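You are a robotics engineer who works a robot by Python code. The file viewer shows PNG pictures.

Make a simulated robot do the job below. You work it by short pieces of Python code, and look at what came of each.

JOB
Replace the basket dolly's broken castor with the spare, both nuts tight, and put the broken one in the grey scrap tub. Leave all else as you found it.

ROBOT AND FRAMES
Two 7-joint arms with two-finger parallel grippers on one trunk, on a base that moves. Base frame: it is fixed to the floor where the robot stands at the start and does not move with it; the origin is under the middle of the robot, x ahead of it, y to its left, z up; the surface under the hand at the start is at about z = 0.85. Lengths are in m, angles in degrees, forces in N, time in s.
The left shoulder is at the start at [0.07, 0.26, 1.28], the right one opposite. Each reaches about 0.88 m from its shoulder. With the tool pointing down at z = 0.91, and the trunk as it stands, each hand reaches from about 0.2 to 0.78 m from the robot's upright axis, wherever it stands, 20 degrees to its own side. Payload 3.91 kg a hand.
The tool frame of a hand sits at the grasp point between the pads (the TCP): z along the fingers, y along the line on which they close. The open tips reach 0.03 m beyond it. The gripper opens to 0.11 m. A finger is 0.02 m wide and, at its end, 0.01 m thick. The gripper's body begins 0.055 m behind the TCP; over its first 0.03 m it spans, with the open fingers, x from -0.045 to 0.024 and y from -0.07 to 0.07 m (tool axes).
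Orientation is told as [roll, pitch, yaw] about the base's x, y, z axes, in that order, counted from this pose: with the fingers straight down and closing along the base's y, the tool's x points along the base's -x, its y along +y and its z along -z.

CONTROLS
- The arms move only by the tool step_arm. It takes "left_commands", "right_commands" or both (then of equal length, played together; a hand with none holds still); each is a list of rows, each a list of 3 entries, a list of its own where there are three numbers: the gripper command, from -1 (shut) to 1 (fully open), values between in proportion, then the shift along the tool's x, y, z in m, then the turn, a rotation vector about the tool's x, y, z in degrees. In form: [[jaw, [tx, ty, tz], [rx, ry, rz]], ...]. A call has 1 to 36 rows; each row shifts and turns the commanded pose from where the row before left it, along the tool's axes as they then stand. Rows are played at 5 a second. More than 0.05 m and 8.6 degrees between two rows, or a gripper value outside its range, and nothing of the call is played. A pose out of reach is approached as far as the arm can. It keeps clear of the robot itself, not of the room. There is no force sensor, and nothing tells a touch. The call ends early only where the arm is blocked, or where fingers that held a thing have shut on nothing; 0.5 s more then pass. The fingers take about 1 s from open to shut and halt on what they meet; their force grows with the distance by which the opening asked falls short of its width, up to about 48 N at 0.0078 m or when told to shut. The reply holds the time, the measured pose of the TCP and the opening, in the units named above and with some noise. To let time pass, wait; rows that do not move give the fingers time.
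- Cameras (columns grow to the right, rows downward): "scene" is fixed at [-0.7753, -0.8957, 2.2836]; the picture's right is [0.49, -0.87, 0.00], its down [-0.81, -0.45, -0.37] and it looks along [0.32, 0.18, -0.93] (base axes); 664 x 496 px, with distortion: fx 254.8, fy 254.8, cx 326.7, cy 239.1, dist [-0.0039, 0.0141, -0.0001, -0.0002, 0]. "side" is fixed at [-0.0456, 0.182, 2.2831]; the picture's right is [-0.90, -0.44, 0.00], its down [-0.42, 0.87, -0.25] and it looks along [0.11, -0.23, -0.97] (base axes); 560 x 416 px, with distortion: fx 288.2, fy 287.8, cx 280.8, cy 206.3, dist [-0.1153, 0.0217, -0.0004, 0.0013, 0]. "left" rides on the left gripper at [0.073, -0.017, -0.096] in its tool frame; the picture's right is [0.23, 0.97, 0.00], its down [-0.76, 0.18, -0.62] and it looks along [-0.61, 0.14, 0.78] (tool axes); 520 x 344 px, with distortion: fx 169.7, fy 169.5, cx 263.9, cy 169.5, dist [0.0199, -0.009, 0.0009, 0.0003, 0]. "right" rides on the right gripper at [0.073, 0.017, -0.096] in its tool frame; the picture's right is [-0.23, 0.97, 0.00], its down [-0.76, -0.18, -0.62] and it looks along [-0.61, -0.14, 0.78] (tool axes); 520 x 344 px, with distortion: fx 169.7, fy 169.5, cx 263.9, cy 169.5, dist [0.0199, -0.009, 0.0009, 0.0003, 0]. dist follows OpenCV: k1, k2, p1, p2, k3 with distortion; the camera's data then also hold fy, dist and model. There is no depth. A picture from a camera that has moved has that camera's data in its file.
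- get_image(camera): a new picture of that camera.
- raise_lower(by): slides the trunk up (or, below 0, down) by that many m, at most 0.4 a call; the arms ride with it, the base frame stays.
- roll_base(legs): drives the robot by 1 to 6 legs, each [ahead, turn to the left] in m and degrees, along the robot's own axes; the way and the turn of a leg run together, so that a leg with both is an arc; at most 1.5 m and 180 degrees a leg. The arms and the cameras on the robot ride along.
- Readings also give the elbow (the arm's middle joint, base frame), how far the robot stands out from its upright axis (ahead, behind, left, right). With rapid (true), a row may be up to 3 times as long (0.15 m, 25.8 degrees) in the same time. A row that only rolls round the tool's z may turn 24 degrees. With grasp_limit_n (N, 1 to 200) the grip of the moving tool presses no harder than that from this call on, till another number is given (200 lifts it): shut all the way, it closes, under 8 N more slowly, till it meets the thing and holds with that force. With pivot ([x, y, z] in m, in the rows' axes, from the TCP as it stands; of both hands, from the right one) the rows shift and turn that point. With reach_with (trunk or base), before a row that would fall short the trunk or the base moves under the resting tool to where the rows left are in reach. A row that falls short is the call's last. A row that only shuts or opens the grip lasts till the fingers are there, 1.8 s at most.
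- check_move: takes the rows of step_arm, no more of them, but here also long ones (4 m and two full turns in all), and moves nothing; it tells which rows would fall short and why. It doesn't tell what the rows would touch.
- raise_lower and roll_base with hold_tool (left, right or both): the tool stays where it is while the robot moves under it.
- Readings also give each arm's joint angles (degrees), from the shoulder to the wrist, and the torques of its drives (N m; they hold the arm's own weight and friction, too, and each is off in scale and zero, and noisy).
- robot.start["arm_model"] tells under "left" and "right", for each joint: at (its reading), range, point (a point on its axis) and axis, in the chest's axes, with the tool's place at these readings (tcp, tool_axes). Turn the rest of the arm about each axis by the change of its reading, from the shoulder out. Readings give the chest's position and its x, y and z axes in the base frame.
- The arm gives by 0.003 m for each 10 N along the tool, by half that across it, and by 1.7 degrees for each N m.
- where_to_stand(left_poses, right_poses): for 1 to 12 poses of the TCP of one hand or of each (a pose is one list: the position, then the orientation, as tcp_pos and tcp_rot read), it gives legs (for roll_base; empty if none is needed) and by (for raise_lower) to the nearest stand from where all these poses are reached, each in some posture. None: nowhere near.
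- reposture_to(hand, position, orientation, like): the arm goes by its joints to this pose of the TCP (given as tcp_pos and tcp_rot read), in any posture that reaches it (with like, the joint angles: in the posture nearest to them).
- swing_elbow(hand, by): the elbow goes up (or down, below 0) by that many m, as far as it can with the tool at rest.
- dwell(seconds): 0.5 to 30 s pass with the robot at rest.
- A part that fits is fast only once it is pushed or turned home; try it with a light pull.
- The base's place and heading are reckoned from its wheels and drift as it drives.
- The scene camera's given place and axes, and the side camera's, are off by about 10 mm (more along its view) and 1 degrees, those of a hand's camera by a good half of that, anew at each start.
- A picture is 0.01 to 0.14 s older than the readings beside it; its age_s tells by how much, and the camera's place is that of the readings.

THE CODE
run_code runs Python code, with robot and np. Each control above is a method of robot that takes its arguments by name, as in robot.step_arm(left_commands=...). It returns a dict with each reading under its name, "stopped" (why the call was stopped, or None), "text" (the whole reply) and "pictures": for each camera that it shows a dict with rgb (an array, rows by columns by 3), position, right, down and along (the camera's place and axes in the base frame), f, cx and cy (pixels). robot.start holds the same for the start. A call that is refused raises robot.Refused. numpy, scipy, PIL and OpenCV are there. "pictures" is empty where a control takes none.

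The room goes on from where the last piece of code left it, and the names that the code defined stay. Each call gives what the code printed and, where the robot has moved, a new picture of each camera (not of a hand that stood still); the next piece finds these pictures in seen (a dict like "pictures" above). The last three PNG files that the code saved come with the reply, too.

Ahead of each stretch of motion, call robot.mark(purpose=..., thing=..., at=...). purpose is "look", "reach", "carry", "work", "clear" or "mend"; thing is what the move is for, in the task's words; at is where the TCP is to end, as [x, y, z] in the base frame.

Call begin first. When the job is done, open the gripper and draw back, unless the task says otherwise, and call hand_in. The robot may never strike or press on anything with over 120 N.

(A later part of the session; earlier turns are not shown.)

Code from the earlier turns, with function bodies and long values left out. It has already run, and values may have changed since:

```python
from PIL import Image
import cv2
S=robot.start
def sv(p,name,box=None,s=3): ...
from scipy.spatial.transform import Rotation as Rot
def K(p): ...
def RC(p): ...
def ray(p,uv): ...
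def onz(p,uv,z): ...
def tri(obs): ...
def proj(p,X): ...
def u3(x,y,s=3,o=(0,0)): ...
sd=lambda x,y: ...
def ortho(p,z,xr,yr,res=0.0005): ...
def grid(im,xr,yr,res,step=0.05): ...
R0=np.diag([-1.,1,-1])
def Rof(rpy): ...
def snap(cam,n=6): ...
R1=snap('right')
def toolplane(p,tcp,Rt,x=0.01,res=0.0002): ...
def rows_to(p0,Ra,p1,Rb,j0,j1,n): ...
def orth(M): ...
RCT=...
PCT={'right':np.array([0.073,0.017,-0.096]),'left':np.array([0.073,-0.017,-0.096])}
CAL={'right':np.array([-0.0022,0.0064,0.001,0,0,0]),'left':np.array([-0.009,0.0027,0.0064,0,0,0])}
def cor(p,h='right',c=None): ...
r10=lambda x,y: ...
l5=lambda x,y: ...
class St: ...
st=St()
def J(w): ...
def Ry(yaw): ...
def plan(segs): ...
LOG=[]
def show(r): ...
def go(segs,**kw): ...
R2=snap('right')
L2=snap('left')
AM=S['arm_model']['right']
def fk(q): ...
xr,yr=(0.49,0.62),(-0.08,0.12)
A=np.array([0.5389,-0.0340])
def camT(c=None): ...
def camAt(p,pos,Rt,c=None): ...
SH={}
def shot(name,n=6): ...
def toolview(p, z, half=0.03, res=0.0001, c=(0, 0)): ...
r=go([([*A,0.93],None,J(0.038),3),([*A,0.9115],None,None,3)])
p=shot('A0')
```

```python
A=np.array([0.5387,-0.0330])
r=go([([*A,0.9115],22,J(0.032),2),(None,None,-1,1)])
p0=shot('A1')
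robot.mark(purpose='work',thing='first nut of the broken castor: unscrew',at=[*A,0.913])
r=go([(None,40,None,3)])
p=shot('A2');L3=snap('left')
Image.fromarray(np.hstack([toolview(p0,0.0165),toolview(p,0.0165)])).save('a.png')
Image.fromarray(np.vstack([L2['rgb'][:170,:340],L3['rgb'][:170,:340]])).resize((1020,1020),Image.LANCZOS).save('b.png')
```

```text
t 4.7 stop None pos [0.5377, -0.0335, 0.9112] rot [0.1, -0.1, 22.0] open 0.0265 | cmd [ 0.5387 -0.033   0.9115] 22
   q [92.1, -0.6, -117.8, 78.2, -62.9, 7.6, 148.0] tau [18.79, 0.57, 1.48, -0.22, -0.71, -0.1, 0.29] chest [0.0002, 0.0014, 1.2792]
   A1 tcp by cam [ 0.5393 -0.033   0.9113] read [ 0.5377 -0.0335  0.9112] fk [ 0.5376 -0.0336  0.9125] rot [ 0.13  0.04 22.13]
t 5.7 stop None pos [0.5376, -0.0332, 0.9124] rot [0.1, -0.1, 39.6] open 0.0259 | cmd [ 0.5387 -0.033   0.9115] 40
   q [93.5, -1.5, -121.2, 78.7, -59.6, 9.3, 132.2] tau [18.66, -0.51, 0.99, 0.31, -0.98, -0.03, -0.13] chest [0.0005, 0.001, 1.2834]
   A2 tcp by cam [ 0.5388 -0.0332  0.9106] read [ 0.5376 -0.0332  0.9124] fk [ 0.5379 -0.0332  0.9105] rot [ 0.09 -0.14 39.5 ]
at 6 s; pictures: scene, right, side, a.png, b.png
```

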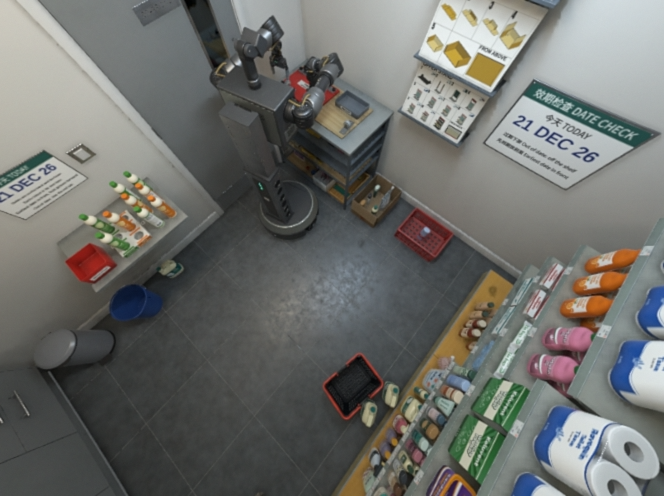

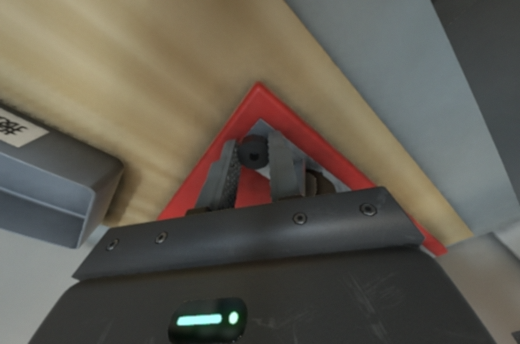

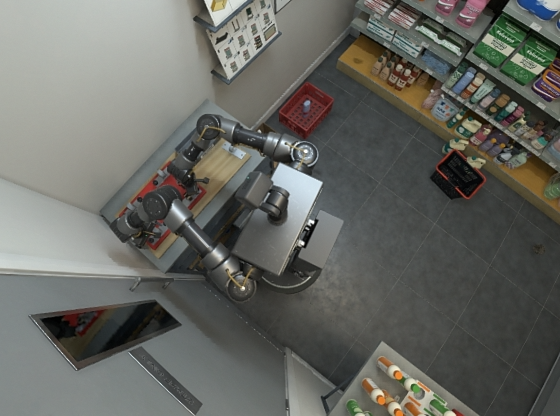

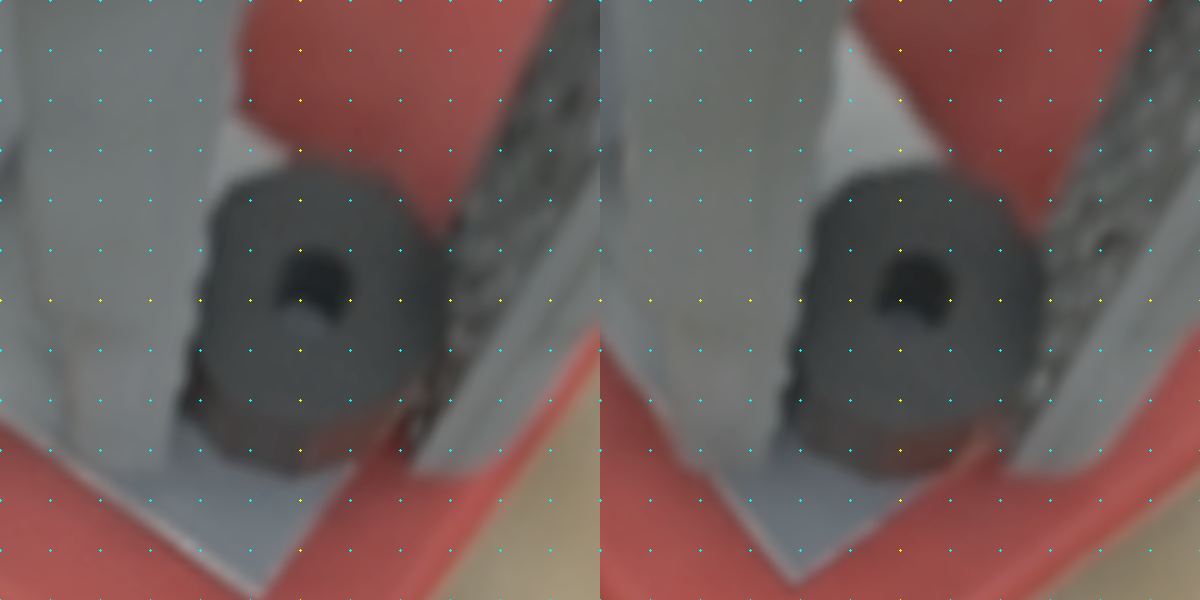

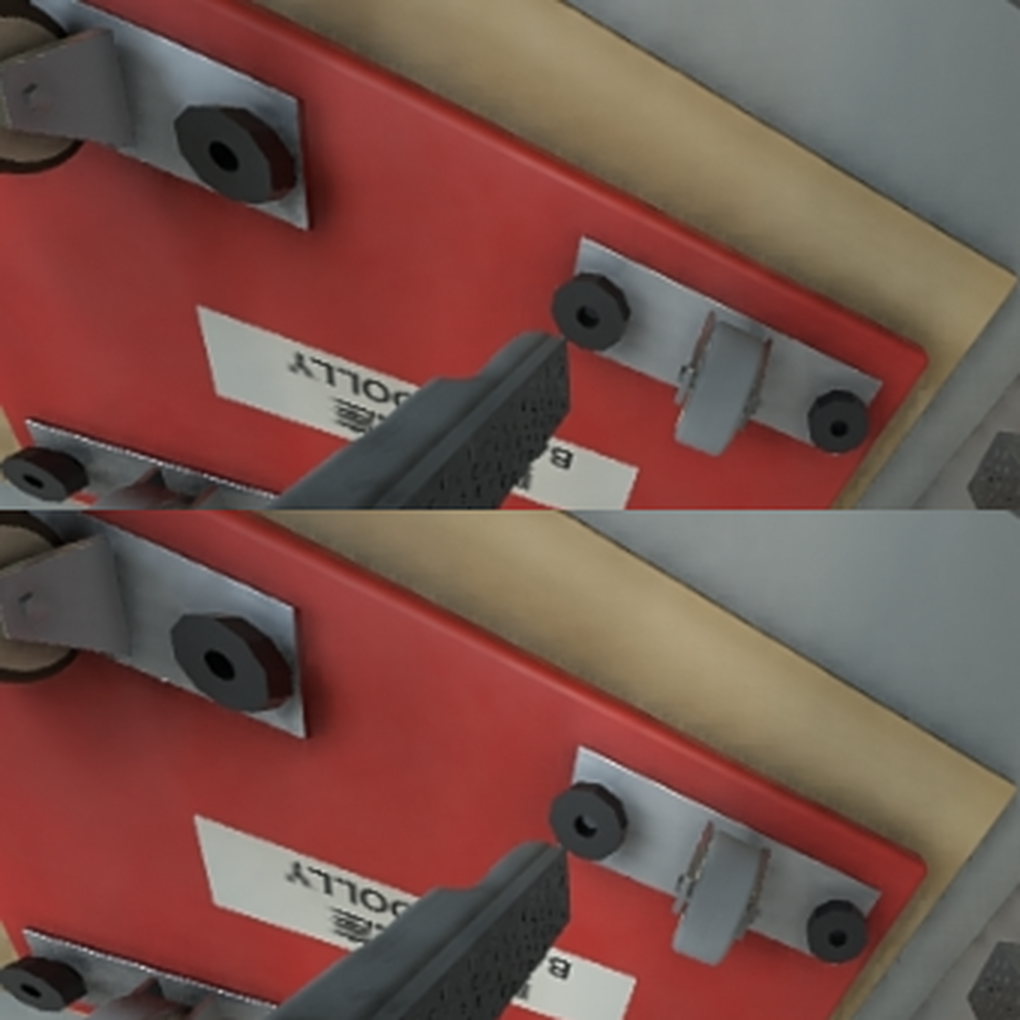

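```python
r=go([([*A,0.9122],184,None,7)]);p1=shot('A3');L4=snap('left')
r=go([([*A,0.9130],338,None,7)]);p2=shot('A4');L5=snap('left')
Image.fromarray(np.hstack([toolview(p1,0.0165),toolview(p2,0.0165)])).save('a.png')
Image.fromarray(np.vstack([L4['rgb'][:170,:340],L5['rgb'][:170,:340]])).resize((1020,1020),Image.LANCZOS).save('b.png')
sv(p1,'c.png')
```

```text
t 7.4 stop None pos [0.5387, -0.033, 0.9121] rot [0.0, -0.2, -175.8] open 0.0259 | cmd [ 0.5387 -0.033   0.9122] 184
   q [97.5, -3.7, -128.4, 80.2, -52.6, 13.7, -8.1] tau [18.66, 1.21, 1.42, -0.77, -0.8, 0.11, 0.15] chest [-0.0009, 0.0001, 1.2783]
   A3 tcp by cam [ 0.539  -0.0332  0.9119] read [ 0.5387 -0.033   0.9121] fk [ 0.539  -0.0337  0.9148] rot [   0.03   -0.18 -175.89]
t 9.2 stop None pos [0.54, -0.0325, 0.9127] rot [0.3, 0.2, -21.9] open 0.0259 | cmd [ 0.5387 -0.033   0.913 ] 338
   q [99.9, -5.6, -134.5, 81.6, -45.5, 15.8, -158.3] tau [18.26, 1.57, -0.22, -1.4, -1.38, 0.08, 0.22] chest [-0.0005, 0.0013, 1.2822]
   A4 tcp by cam [ 0.5396 -0.0339  0.9114] read [ 0.54   -0.0325  0.9127] fk [ 0.5384 -0.0335  0.9115] rot [  0.22   0.18 -21.89]
at 9 s; pictures: scene, right, side, a.png, b.png, c.png
```

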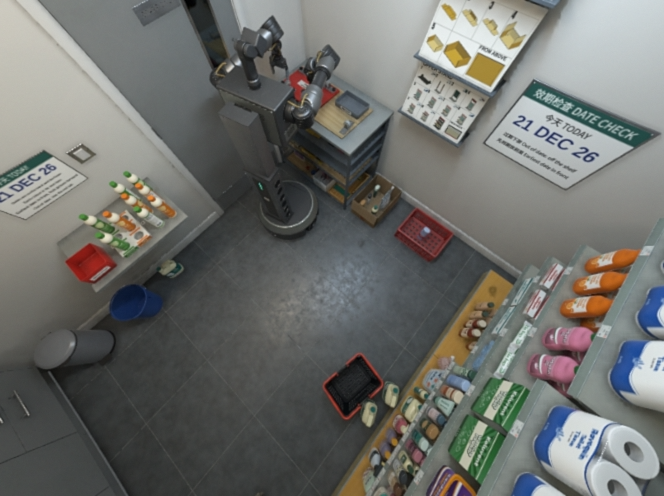

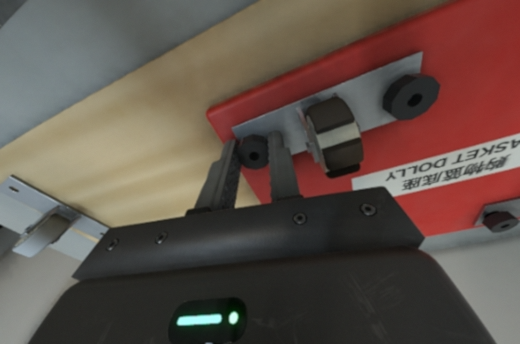

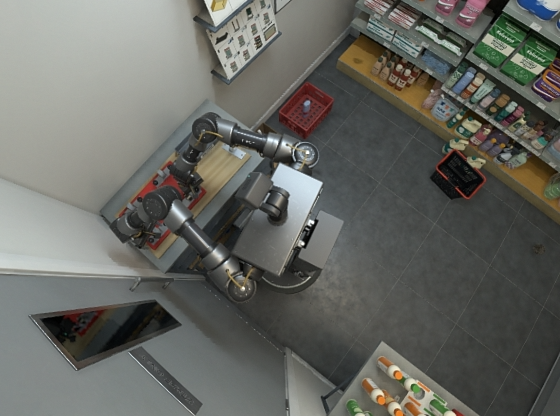

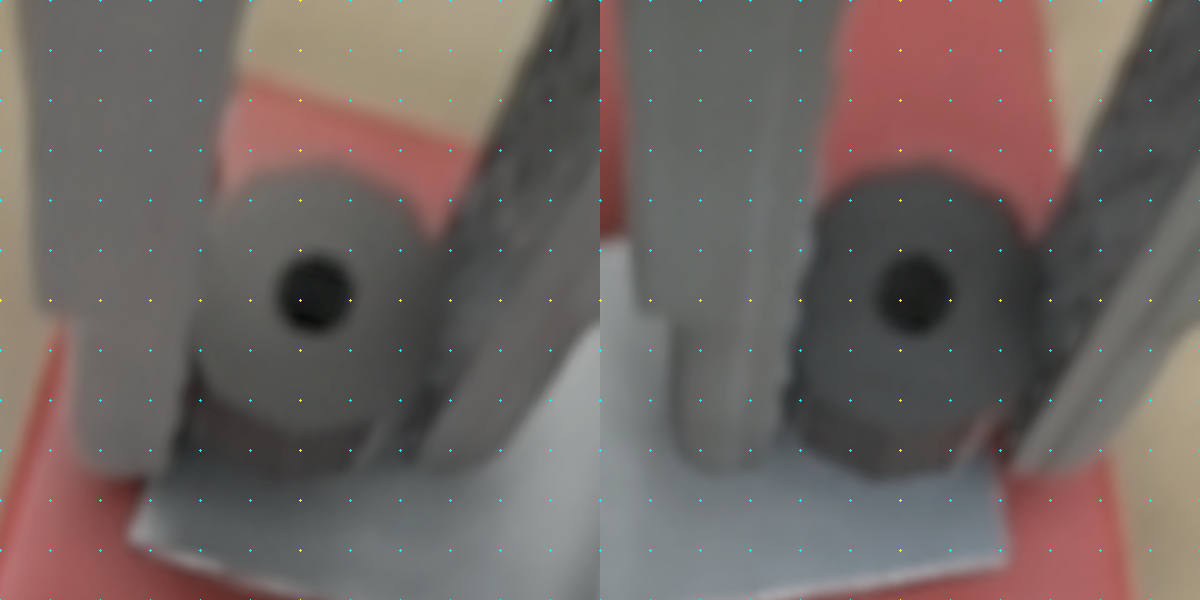

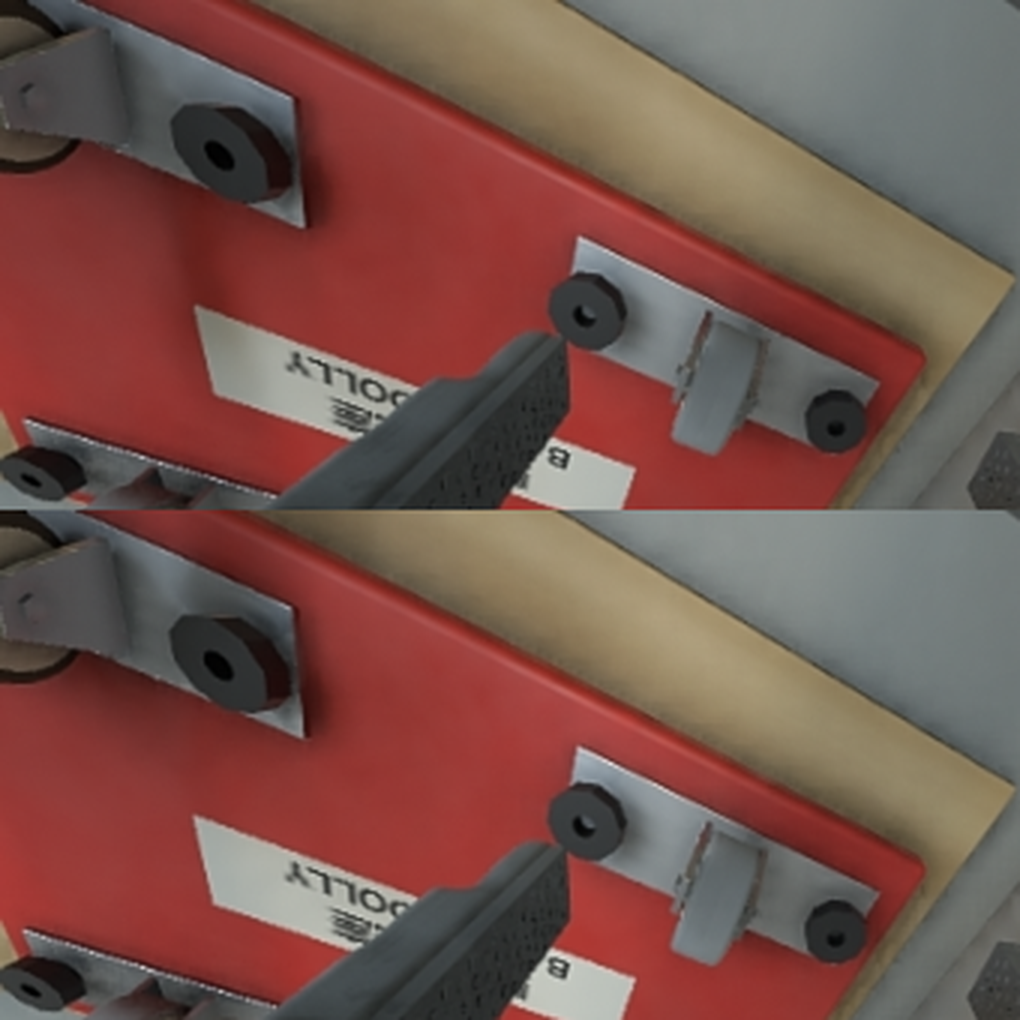

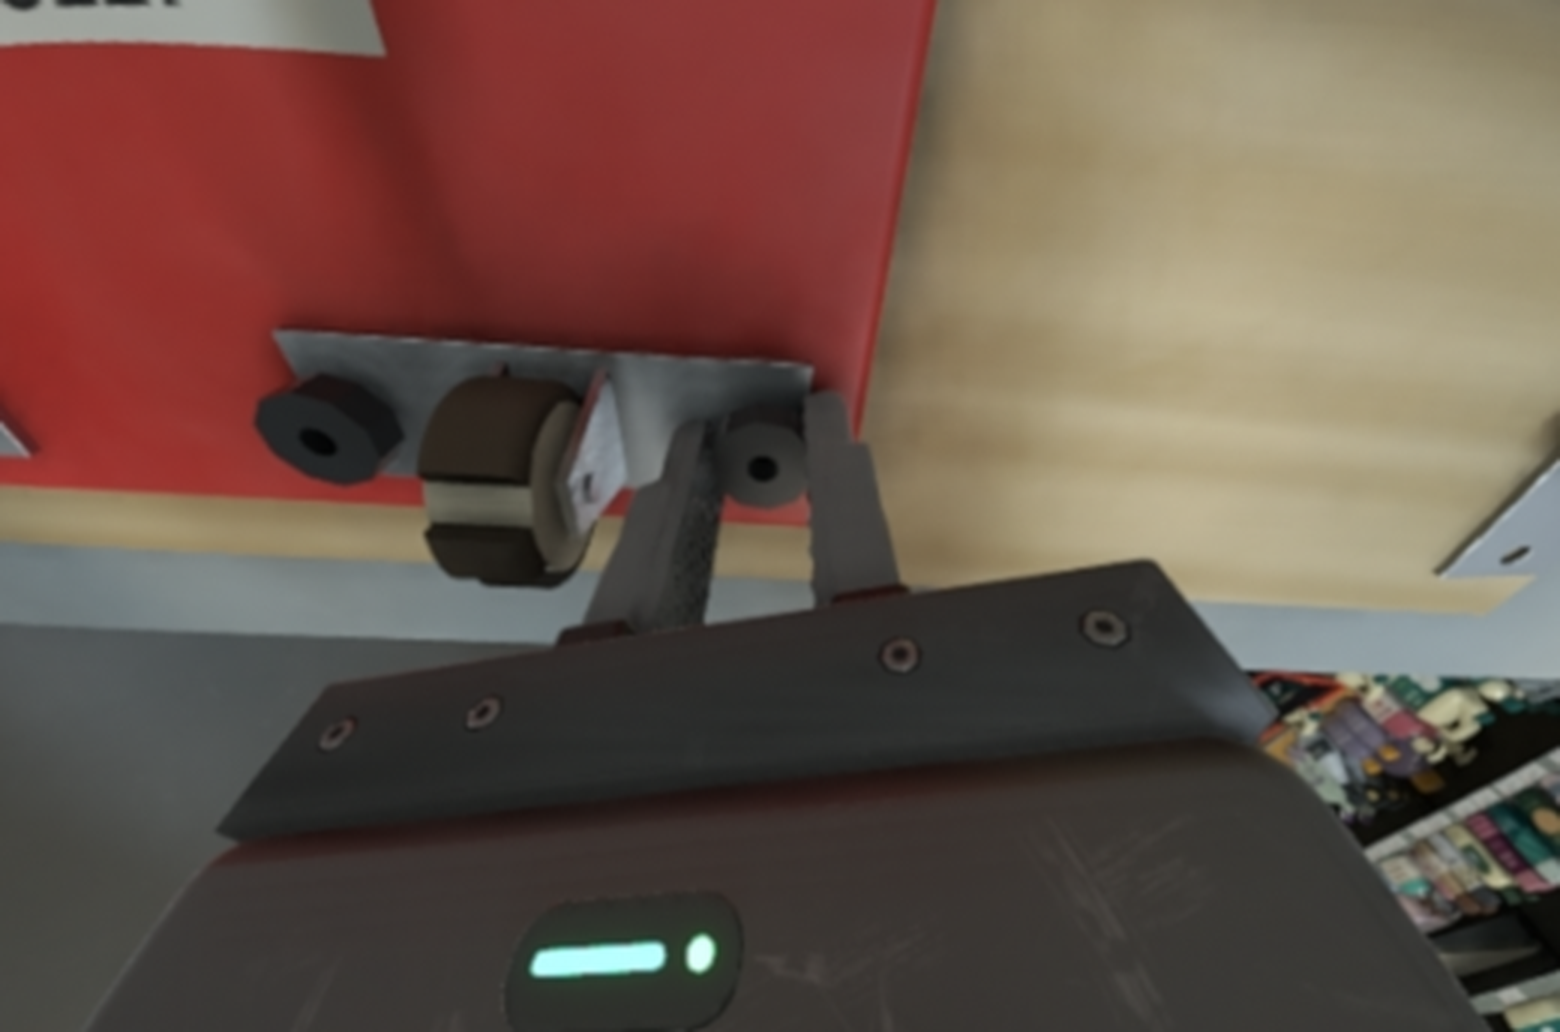

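```python
from scipy.optimize import least_squares
from scipy.ndimage import map_coordinates, gaussian_filter
def prep(p):
    Rt=orth(RC(p))@RCT['right'].T
    if 'tc' not in p: p['tc']=p['position']-Rt@PCT['right'];p['Rtc']=Rt
prep(R1);prep(R2)
R1['tr']=np.array(S['right_tcp_pos']);R1['Rtr']=R0;R2['tr']=np.array(LOG[0]['right_tcp_pos']);R2['Rtr']=Rof(LOG[0]['right_tcp_rot'])
SH['R1']=R1;SH['R2']=R2
def pose0(p): return (p['tc']+p['tr'])/2, orth(p['Rtc']+p['Rtr'])
def cam(p): return camAt(p,*pose0(p))
ang=np.radians(-13.3);eu=np.array([-np.sin(ang),np.cos(ang),0]);ev=np.array([np.cos(ang),np.sin(ang),0]);ez=np.array([0,0,1.])
Cc=np.array([0.5520,0.0207,0])
PT={'pNR':Cc-0.068*eu-0.022*ev+0.877*ez,'pFR':Cc-0.068*eu+0.022*ev+0.877*ez,'pNL':Cc+0.068*eu-0.022*ev+0.877*ez,'pFL':Cc+0.068*eu+0.022*ev+0.877*ez,
 'nB':np.array([0.565,0.075,0.895]),'l1':np.array([0.633,0.023,0.874]),'l2':np.array([0.677,0.013,0.874]),'nA':np.array([0.539,-0.034,0.895])}
def montage(views,pts,name,hw=9,s=9):
    rowsI=[]
    for v in views:
        p=SH[v];c=cam(p);row=[]
        for k in pts:
            uv=proj(c,PT[k])[0];x,y=np.round(uv).astype(int)
            if not(0<=x<520 and 0<=y<344): row.append(np.zeros(((2*hw+1)*s,(2*hw+1)*s,3),np.uint8));continue
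            im=np.pad(p['rgb'],((hw,hw),(hw,hw),(0,0)))[y:y+2*hw+1,x:x+2*hw+1]
            im=cv2.resize((255*(im/255.)**0.7).astype(np.uint8),None,fx=s,fy=s,interpolation=cv2.INTER_CUBIC)
            cv2.drawMarker(im,tuple(int(round(t)) for t in ((uv-[x,y]+hw+.5)*s-.5)),(0,255,0),0,5)
            cv2.putText(im,v+' '+k,(2,10),0,0.35,(255,255,0));im[0]=255;im[:,0]=255;row.append(im)
        rowsI.append(np.hstack(row))
    Image.fromarray(np.vstack(rowsI)).save(name)
montage(['R1','R2','A0','A2','A3','A4'],list(PT),'a.png')
```

```text
at 9 s; pictures: a.png
```

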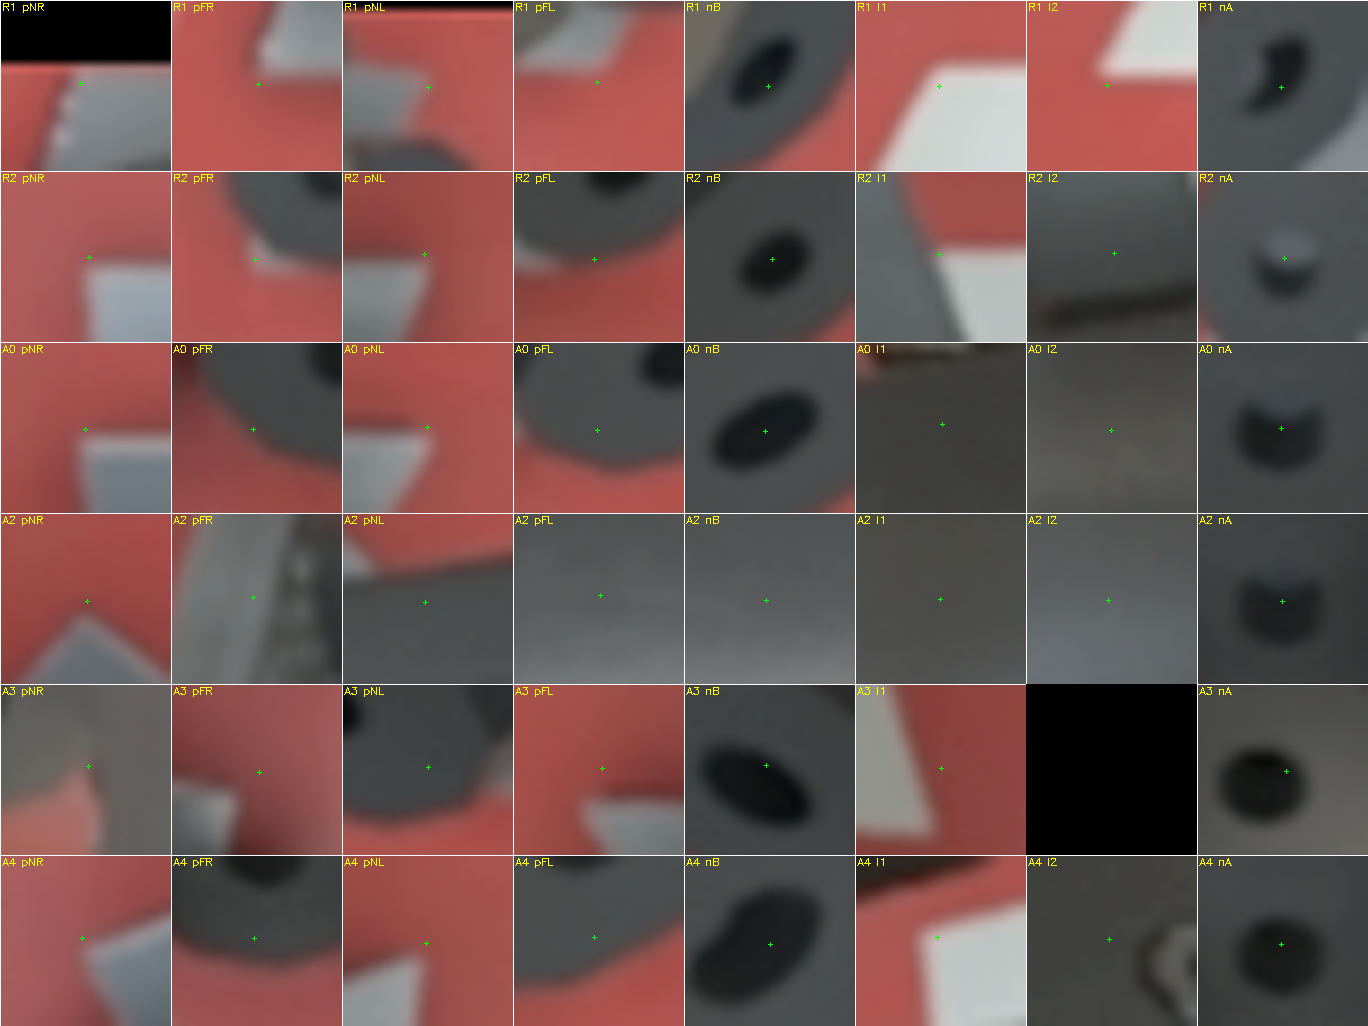

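```python
OBS=[]
def addpicks(views,pts,picks,hw=9,s=9):
    W=(2*hw+1)*s
    for (mx,my) in picks:
        v=views[int(my//W)];k=pts[int(mx//W)];uv=np.round(proj(cam(SH[v]),PT[k])[0])
        OBS.append((v,k,uv-hw+(np.array([mx%W,my%W])+.5)/s-.5))
VW=['R1','R2','A0','A2','A3','A4']
addpicks(VW,list(PT),[(76,68),(256,76),(431,71),(607,70),(763,71),(932,66),(1096,76),(1274,76),
 (86,265),(251,274),(430,261),(774,263),(1287,263),
 (80,436),(433,433),(765,431),(1280,434),
 (84,615),(1280,607),
 (238,793),(580,800),(756,786),(935,836),(1262,785),
 (85,950),(424,955),(756,946),(918,930),(1280,955)])
# finger edge observations (from the nominal-camera ortho of R1)
def nomuv(y,z): return proj(R1,np.array([0.01,y,z])@R0.T+np.array(S['right_tcp_pos']))[0]
FE=[(nomuv(-0.0634,z),0.01,-0.055) for z in(-0.035,0.02)]+[(nomuv(0.0494,z),0.01,0.055) for z in(-0.035,0.02)]+[(nomuv(-0.0446,z),-0.01,-0.055) for z in(-0.035,-0.005)]+[(nomuv(0.0418,z),-0.01,0.055) for z in(-0.035,-0.005)]
TIP=[(nomuv(-0.066,0.0326),0.01),(nomuv(0.053,0.0326),0.01),(nomuv(0.0418,0.002),-0.01)]
def bundle(OBS,grip=(),verbose=True):
    vs=sorted({o[0] for o in OBS});ks=sorted({o[1] for o in OBS})
    def un(x): return x[:6],{v:x[6+6*i:12+6*i] for i,v in enumerate(vs)},{k:x[6+6*len(vs)+3*i:][:3] for i,k in enumerate(ks)}
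    def res(x):
        c,dv,X=un(x);out=[];cs={};ps={}
        for v in vs:
            t,Rm=pose0(SH[v]);ps[v]=(t+dv[v][:3],Rot.from_rotvec(dv[v][3:]).as_matrix()@Rm);cs[v]=camAt(SH[v],*ps[v],c)
        for v,k,uv in OBS: out+=list((proj(cs[v],X[k])[0]-uv)/0.3)
        for v in vs: out+=list(dv[v][:3]/0.0007)+list(dv[v][3:]/np.radians(0.1))
        t=camT(c)
        for uv,fx,fy in FE:
            o,d=ray(t,uv);n=np.array([d[1],-d[0]])/np.hypot(d[0],d[1]);out.append(n@(np.array([fx,fy])-o[:2])/0.0006)
        for uv,fx in TIP:
            o,d=ray(t,uv);out.append(((o+d*(fx-o[0])/d[0])[2]-0.03)/0.001)
        for v,k in grip: out.append(((X[k]-ps[v][0])@ps[v][1])[1]/0.0003)
        out+=list(c[3:]/np.radians(0.6))
        return np.array(out)
    x0=np.r_[CAL['right'],np.zeros(6*len(vs)),np.concatenate([PT[k] for k in ks])]
    s=least_squares(res,x0,x_scale=0.001,loss='soft_l1',f_scale=2);c,dv,X=un(s.x)
    sdv=np.sqrt(np.diag(np.linalg.inv(s.jac.T@s.jac)))
    if verbose:
        print('cal',c[:3],np.degrees(c[3:]),'sd',sdv[:3],np.degrees(sdv[3:6]));rr=res(s.x);print('px rms',0.3*np.sqrt(np.mean(rr[:2*len(OBS)]**2)),'tail',rr[-14-len(grip):].round(1))
        for k in ks: print(k,X[k])
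        for v in vs: print(v,pose0(SH[v])[0]+dv[v][:3],dv[v][:3],np.degrees(dv[v][3:]).round(2))
    return c,dv,X
OB1=[o for o in OBS if not(o[1]=='nA' and o[0] in('A3','A4'))]
c,dv,X=bundle(OB1,[('A2','nA')])
```

```text
cal [-0.0019  0.0081 -0.0009] [ 0.0293 -0.2604  0.2969] sd [0.0006 0.0005 0.001 ] [0.1454 0.2138 0.2135]
px rms 0.14662080271490013 tail [-0.2 -0.4 -0.9 -0.6  1.6  1.5 -1.2 -1.  -0.1 -1.   1.2 -0.6  0.  -0.4
  0.5]
l1 [0.6313 0.0226 0.8768]
l2 [ 0.6619 -0.0068  0.9015]
nA [ 0.5394 -0.033   0.8972]
nB [0.5652 0.0756 0.8974]
pFL [0.5891 0.0816 0.8816]
pFR [ 0.558  -0.0502  0.8818]
pNL [0.5467 0.0923 0.8807]
pNR [ 0.5153 -0.0395  0.8802]
A0 [ 0.5393 -0.0353  0.9116] [ 0.0001 -0.0001 -0.0004] [-0.    0.    0.01]
A2 [ 0.5385 -0.0335  0.9116] [ 0.0003 -0.0003  0.0001] [-0. -0.  0.]
A3 [ 0.5399 -0.0335  0.9122] [ 0.001  -0.0003  0.0002] [ 0.03  0.02 -0.09]
A4 [ 0.5389 -0.033   0.9127] [-0.0009  0.0002  0.0007] [ 0.02 -0.02  0.01]
R1 [ 0.5772 -0.2299  1.0649] [0.0001 0.0009 0.0001] [ 0.03 -0.    0.02]
R2 [ 0.5395 -0.0326  0.9757] [-0.0005 -0.0002 -0.0008] [-0.03  0.02  0.03]
at 9 s; pictures: none, as the robot has not moved
```

```python
CAL['right']=c.copy();PT.update({k:v for k,v in X.items() if k!='l2'})
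r=go([([*A,0.915],None,None,1)]);p=shot('A5')
def pair(a,b,box,s,name):
    x0,y0,x1,y1=box
    Image.fromarray(cv2.resize(np.vstack([a['rgb'][y0:y1,x0:x1],b['rgb'][y0:y1,x0:x1]]),None,fx=s,fy=s,interpolation=cv2.INTER_CUBIC)).save(name)
def flow(a,b,pts,win=15):
    g=lambda p:cv2.cvtColor(p['rgb'],cv2.COLOR_RGB2GRAY)
    q=np.array(pts,np.float32).reshape(-1,1,2);n,_,_=cv2.calcOpticalFlowPyrLK(g(a),g(b),q,None,winSize=(win,win),maxLevel=1);return (n-q)[:,0].round(2)
print(flow(SH['A4'],p,[(254,156),(232,127),(422,53),(415,98),(352,179),(14,188)],11))
pair(SH['A4'],p,(180,40,460,200),4,'a.png')
```

```text
t 9.7 stop None pos [0.54, -0.0325, 0.9128] rot [0.3, 0.3, -21.9] open 0.0259 | cmd [ 0.5387 -0.033   0.915 ] 338
   q [100.0, -5.6, -134.5, 81.8, -45.5, 15.7, -158.3] tau [19.82, 2.14, 0.21, -1.34, -1.34, 0.05, 0.24] chest [0.0008, 0.0013, 1.2835]
   A5 tcp by cam [ 0.5395 -0.034   0.9115] read [ 0.54   -0.0325  0.9128] fk [ 0.5379 -0.0336  0.9119] rot [  0.21   0.22 -21.83]
[[ 0.   -0.01]
 [-0.19 -0.03]
 [ 0.    0.32]
 [-0.2   0.43]
 [-0.16  0.31]
 [-0.75 -0.47]]
at 10 s; pictures: scene, side, a.png
```

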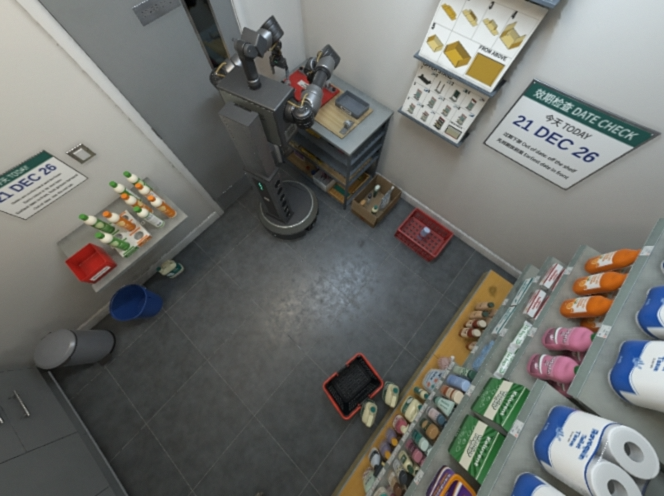

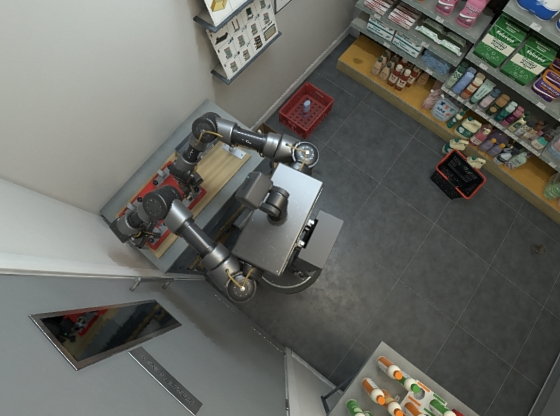

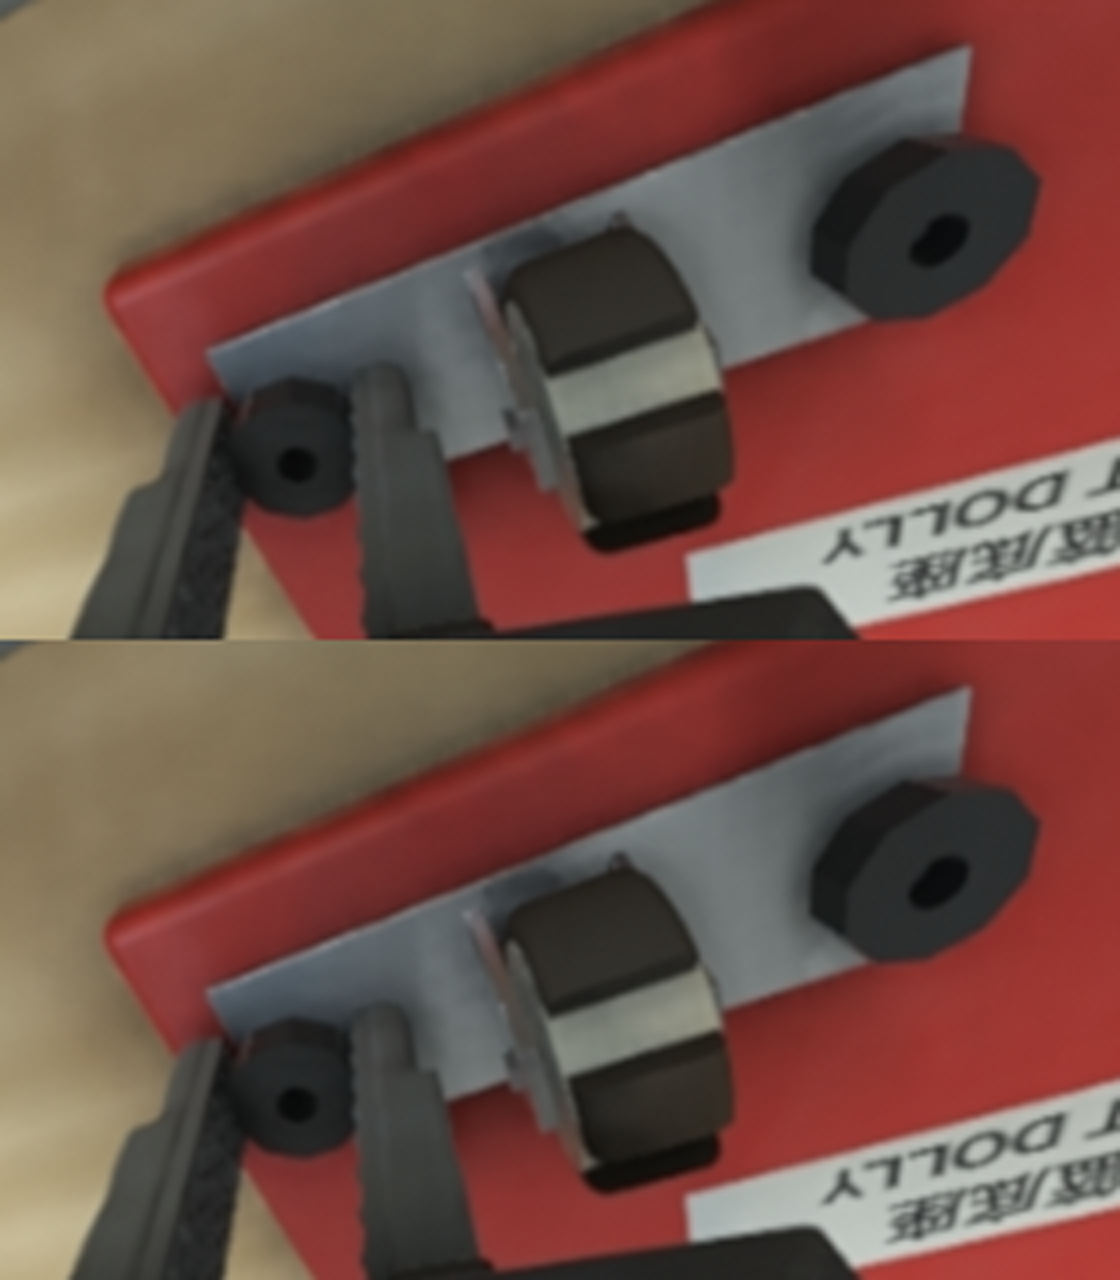

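```python
A=np.array([0.5390,-0.0328])
r=go([(None,None,J(0.035),1),([*A,0.9135],14,None,14)]);pa=shot('A6')
def holepos(p,z,guess=(0,0),rad=0.0055):
    # centre of the dark bore on the tool plane z
    t=camT();res=0.0001;g=np.array(guess,float)
    for it in range(4):
        xs=np.arange(-0.008,0.008,res);Y,Xx=np.meshgrid(xs+g[1],xs+g[0])
        uv=proj(t,np.stack([Xx.ravel(),Y.ravel(),np.full(Xx.size,z)],1)).reshape(Xx.shape+(2,)).astype(np.float32)
        im=cv2.remap(p['rgb'].astype(np.float32).mean(2),uv[...,0],uv[...,1],cv2.INTER_CUBIC)
        d=np.hypot(Xx-g[0],Y-g[1]);hi=np.median(im[(d>rad)&(d<0.008)]);lo=np.percentile(im[d<rad],10);m=(im<(hi+lo)/2)&(d<0.007)
        g=np.array([Xx[m].mean(),Y[m].mean()])
    return g,2*np.sqrt(m.sum()/np.pi)*res
print(holepos(SH['A5'],0.0144),holepos(pa,0.0144))
Image.fromarray(np.hstack([toolview(SH['A5'],0.0144),toolview(pa,0.0144)])).save('a.png')
```

```text
t 13.6 stop None pos [0.539, -0.0353, 0.9146] rot [-0.2, 0.1, 13.8] open 0.0352 | cmd [ 0.539  -0.0328  0.9135] 14
   q [87.1, 1.4, -106.6, 75.7, -73.3, 1.2, 151.0] tau [18.34, -1.89, 3.0, 0.21, 0.14, 0.08, 0.21] chest [0.0011, -0.0008, 1.2771]
   A6 tcp by cam [ 0.5406 -0.0345  0.915 ] read [ 0.539  -0.0353  0.9146] fk [ 0.5386 -0.0349  0.918 ] rot [-0.21  0.09 13.88]
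(array([-0.0007, -0.0003]), np.float64(0.00781682581050905)) (array([-0.0001,  0.0019]), np.float64(0.007317954307835008))
at 14 s; pictures: scene, right, side, a.png
```

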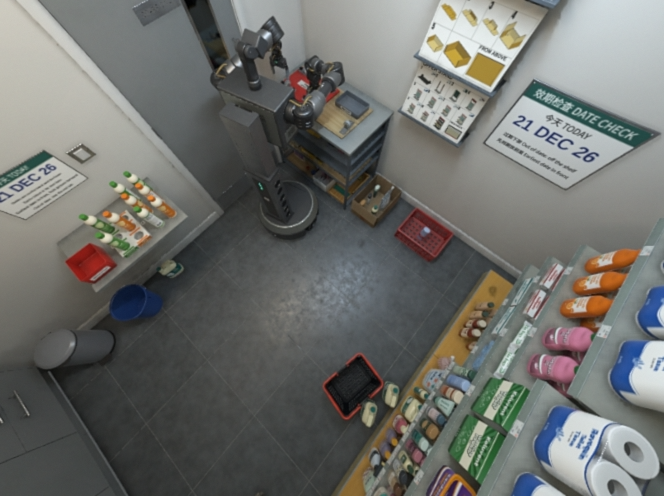

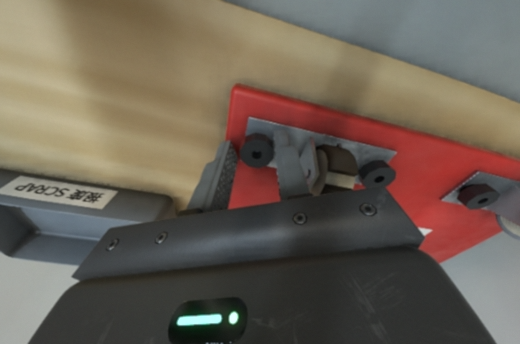

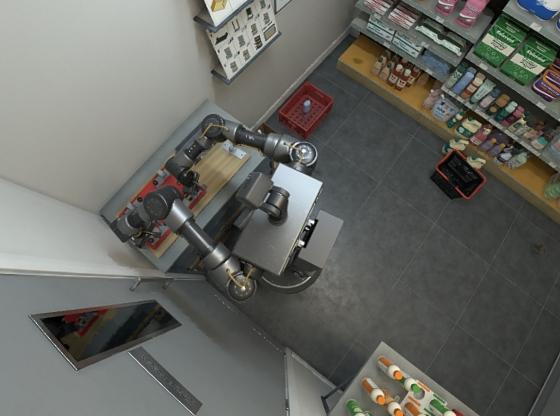

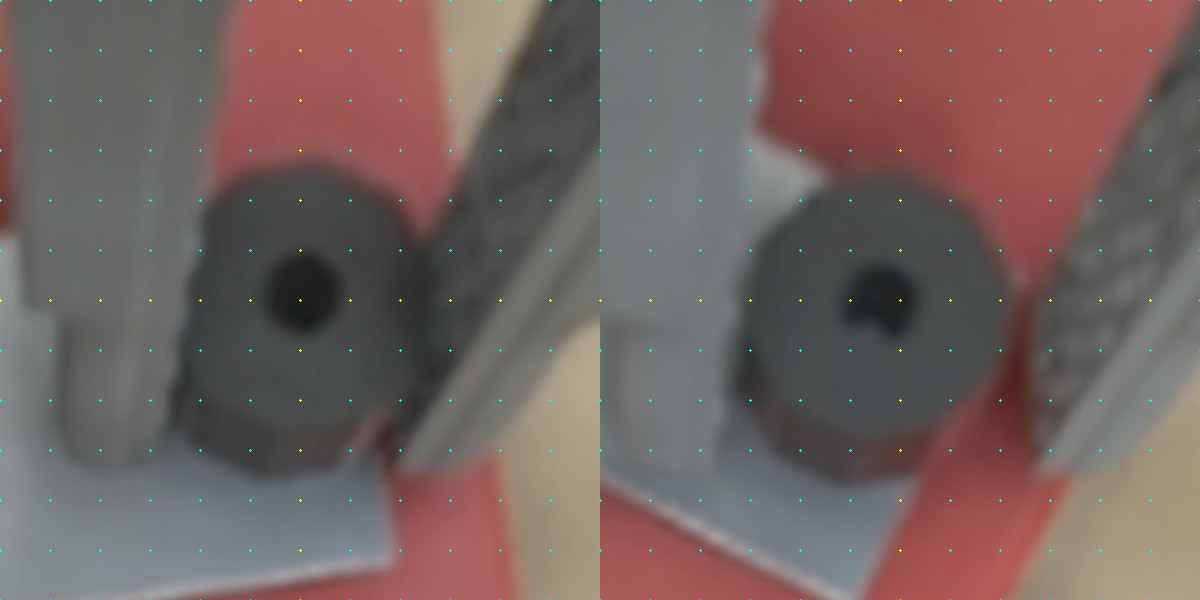

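```python
r=go([([*A,0.9135],None,-1,1),([*A,0.9150],326,None,13),([*A,0.9175],338,None,1)]);p=shot('A7')
print(flow(SH['A4'],p,[(254,156),(232,127),(422,53),(415,98),(352,179),(14,188)],11))
print(holepos(p,0.0144))
pair(SH['A4'],p,(180,40,460,200),4,'a.png')
```

```text
Traceback (most recent call last):
  File "code16", line 2, in <module>
    r=go([([*A,0.9135],None,-1,1),([*A,0.9150],326,None,13),([*A,0.9175],338,None,1)]);p=shot('A7')
  File "code6", line 21, in go
    rows,e=plan(segs);r=robot.step_arm(right_commands=rows,**kw);st.p,st.yaw,st.j=e;LOG.append(r);show(r)
                        ~~~~~~~~~~~~~~^^^^^^^^^^^^^^^^^^^^^^^^^^
Refused: row 15 steps farther than a row can; nothing moved
at 14 s; pictures: scene, side
```

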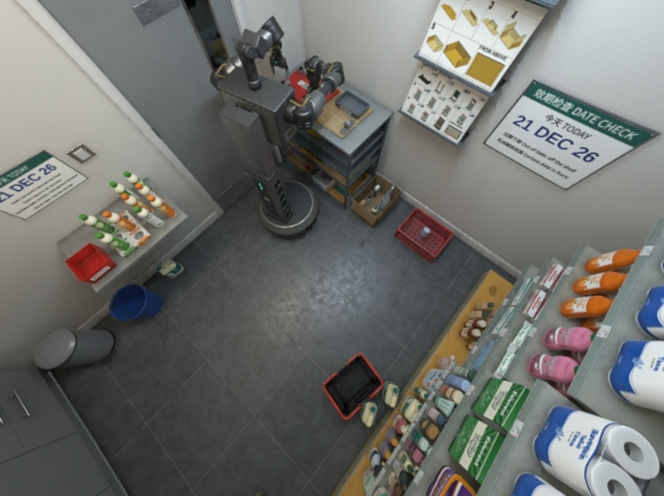

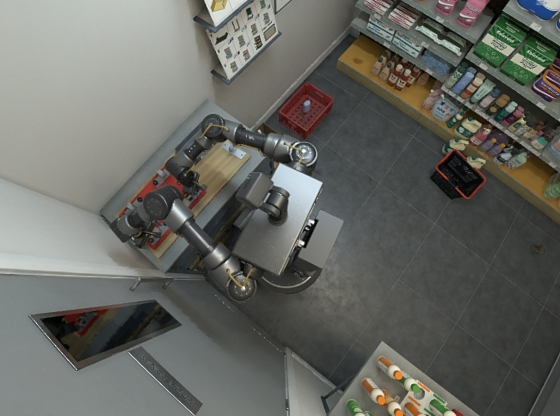

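```python
r=go([([*A,0.9135],None,-1,1),([*A,0.9155],338,None,14),([*A,0.918],None,None,1)]);p=shot('A7')
print(flow(SH['A4'],p,[(254,156),(232,127),(422,53),(415,98),(352,179),(14,188)],11))
print(holepos(p,0.0144))
pair(SH['A4'],p,(180,40,460,200),4,'a.png')
```

```text
t 17.5 stop None pos [0.539, -0.0333, 0.9154] rot [0.1, 0.1, -21.9] open 0.026 | cmd [ 0.539  -0.0328  0.918 ] 338
   q [99.6, -5.1, -132.8, 81.6, -47.6, 15.4, -159.2] tau [19.9, 1.28, 0.76, -1.57, -1.18, 0.1, 0.16] chest [0.0009, 0.0013, 1.2813]
   A7 tcp by cam [ 0.5403 -0.0329  0.9148] read [ 0.539  -0.0333  0.9154] fk [ 0.5375 -0.0335  0.9146] rot [ -0.1    0.17 -21.86]
[[-0.13 -1.43]
 [-0.59 -1.58]
 [-1.89 -0.45]
 [-1.82 -1.48]
 [-0.42 -1.3 ]
 [ 2.68 -2.6 ]]
(array([ 0.0006, -0.    ]), np.float64(0.007677954865798447))
at 18 s; pictures: scene, right, side, a.png
```

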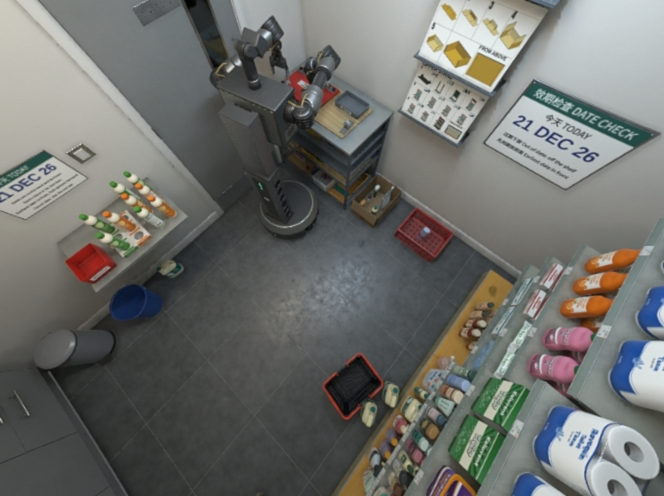

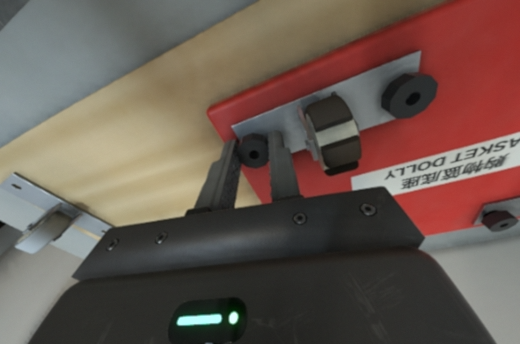

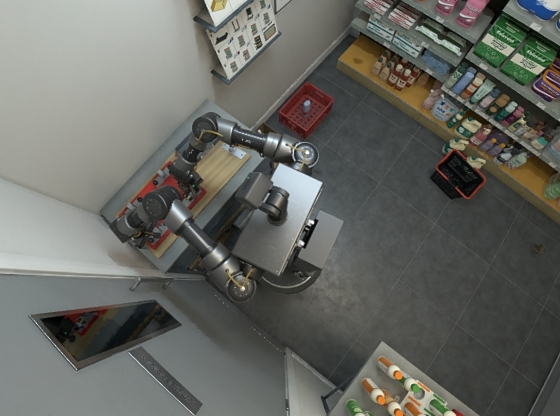

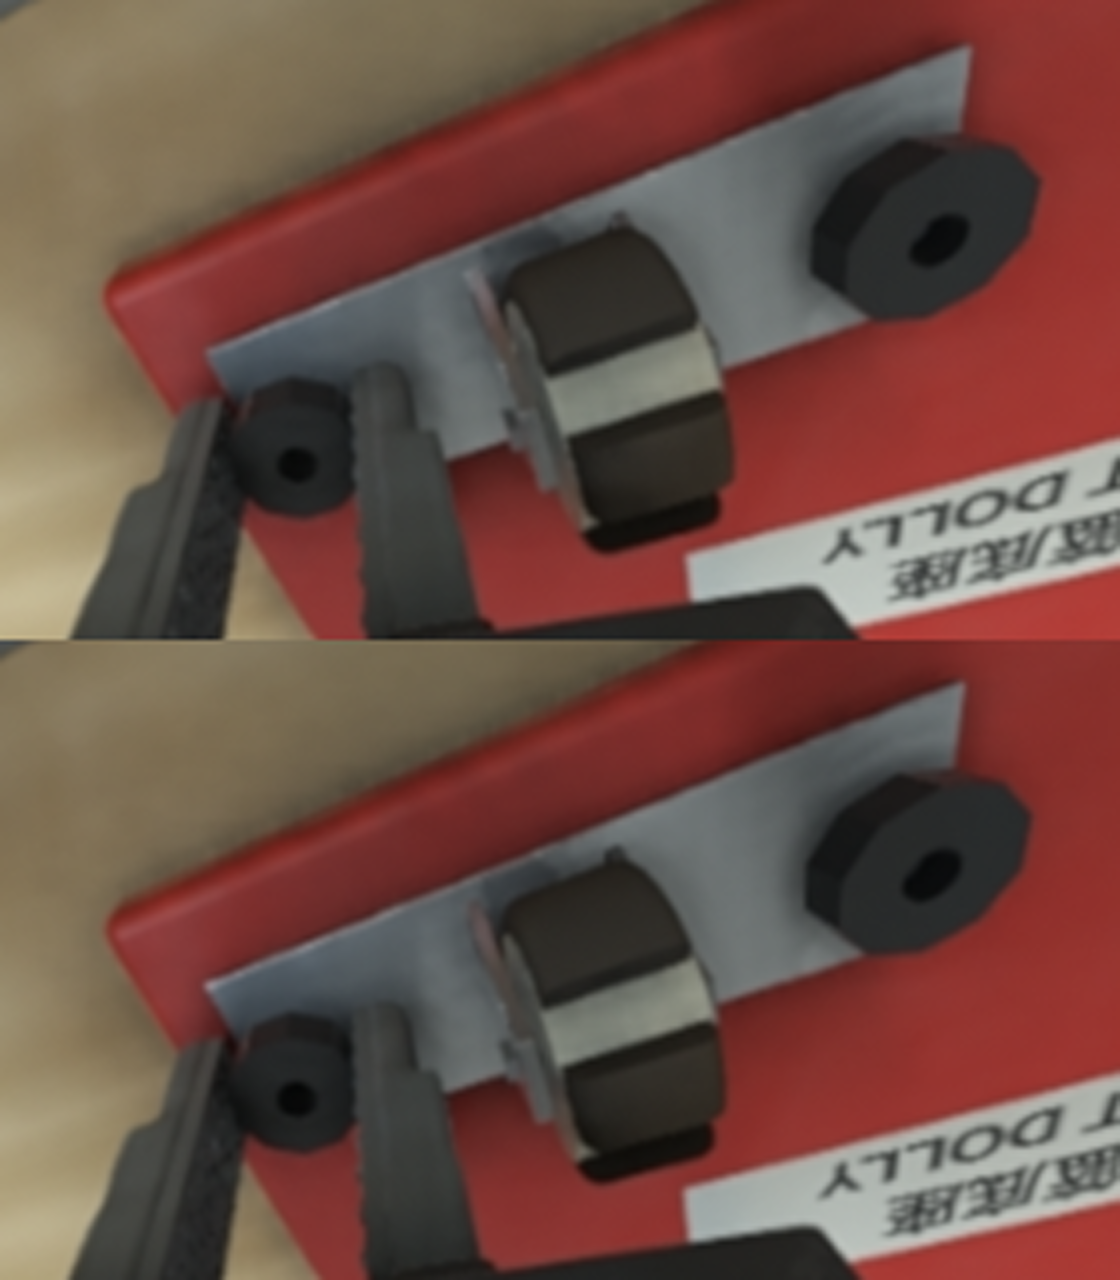

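```python
def chain(q):
    T=np.eye(4);pts=[];axs=[];Ts=[]
    for a,p0,ax,qq in zip(AM['at'],AM['point'],AM['axis'],q):
        ax=np.array(ax)/np.linalg.norm(ax);pts.append(T[:3,:3]@p0+T[:3,3]);axs.append(T[:3,:3]@ax)
        Rm=Rot.from_rotvec(ax*np.radians(qq-a)).as_matrix();M=np.eye(4);M[:3,:3]=Rm;M[:3,3]=p0-Rm@np.array(p0);T=T@M;Ts.append(T)
    return np.array(pts),np.array(axs),T[:3,:3]@np.array(AM['tcp'])+T[:3,3],Ts
def greg(q):
    pts,axs,tcp,Ts=chain(q);cols=[]
    for i,pt in((2,pts[3]),(4,pts[5]),(6,tcp),(3,pts[4]),(1,pts[2])):
        cols.append([axs[j]@np.cross(pt-pts[j],[0,0,9.81]) if j<=i else 0 for j in range(7)])
    return np.hstack([np.array(cols).T,np.eye(7)])
FREE=[S,LOG[0],LOG[1],LOG[7]]
def fitg():
    global GP
    Am=np.vstack([greg(r['right_joint angles']) for r in FREE]);b=np.concatenate([r['right_joint torques'] for r in FREE])
    reg=np.diag([0.05]*5+[0.2]*7);GP=np.linalg.lstsq(np.vstack([Am,reg]),np.r_[b,np.zeros(12)],rcond=None)[0];return (Am@GP-b).reshape(-1,7)
print(fitg().round(2),GP)
def force(r):
    q=r['right_joint angles'];pts,axs,tcp,_=chain(q);tip=tcp-[0,0,0.022]
    Jt=np.array([np.cross(axs[j],tip-pts[j]) for j in range(7)]);d=np.array(r['right_joint torques'])-greg(q)@GP
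    w=1/np.array([.4,.4,.3,.3,.08,.08,1]);F=np.linalg.lstsq(Jt*w[:,None],d*w,rcond=None)[0];return F.round(1),(d-Jt@F).round(2)
for r in LOG: print(r['clock'],r['right_opening'],*force(r))
```

```text
[[-0.2  -0.2   0.59 -0.12  0.09 -0.04  0.02]
 [-0.07 -0.04 -0.19 -0.03 -0.05  0.06 -0.02]
 [-0.01 -0.19 -0.19 -0.22 -0.03  0.   -0.01]
 [ 0.24  0.48 -0.16  0.34 -0.01 -0.03  0.02]] [ 3.8587  3.2468  1.5982 -3.5873 -2.3336  1.0157 -1.232  -1.175   0.7507
  0.1472  0.053   0.2252]
1.9 0.0442 [0.2 0.2 0.1] [-0.07  0.05  0.1   0.1  -0.01 -0.02  0.02]
3.4 0.0373 [-0.   0.1  0.2] [-0.06  0.25  0.11  0.21  0.   -0.02  0.01]
4.7 0.0265 [ 0.2 -3.1  0. ] [-0.16  0.22  0.19  0.05 -0.01 -0.01  0.06]
5.7 0.0259 [-0.7 -3.7 -0.1] [ 0.02 -1.01  0.14  0.45 -0.07 -0.11 -0.36]
7.4 0.0259 [-0.5 -3.2  0.7] [-0.57  0.63  0.63 -0.19 -0.03 -0.   -0.08]
9.2 0.0259 [-0.1 -5.3 -0.5] [-0.58 -0.08  0.56 -0.57 -0.07  0.02 -0.01]
9.7 0.0259 [-0.  -5.3  2.5] [-0.42  0.36  0.47 -0.2  -0.04  0.    0.02]
13.6 0.0352 [-0.1  0.2 -0.1] [-0.15 -0.38  0.13 -0.39 -0.03  0.   -0.02]
17.5 0.026 [-0.2 -4.5  3. ] [-0.49 -0.13  0.46 -0.51 -0.06  0.02 -0.07]
at 18 s; pictures: none, as the robot has not moved
```

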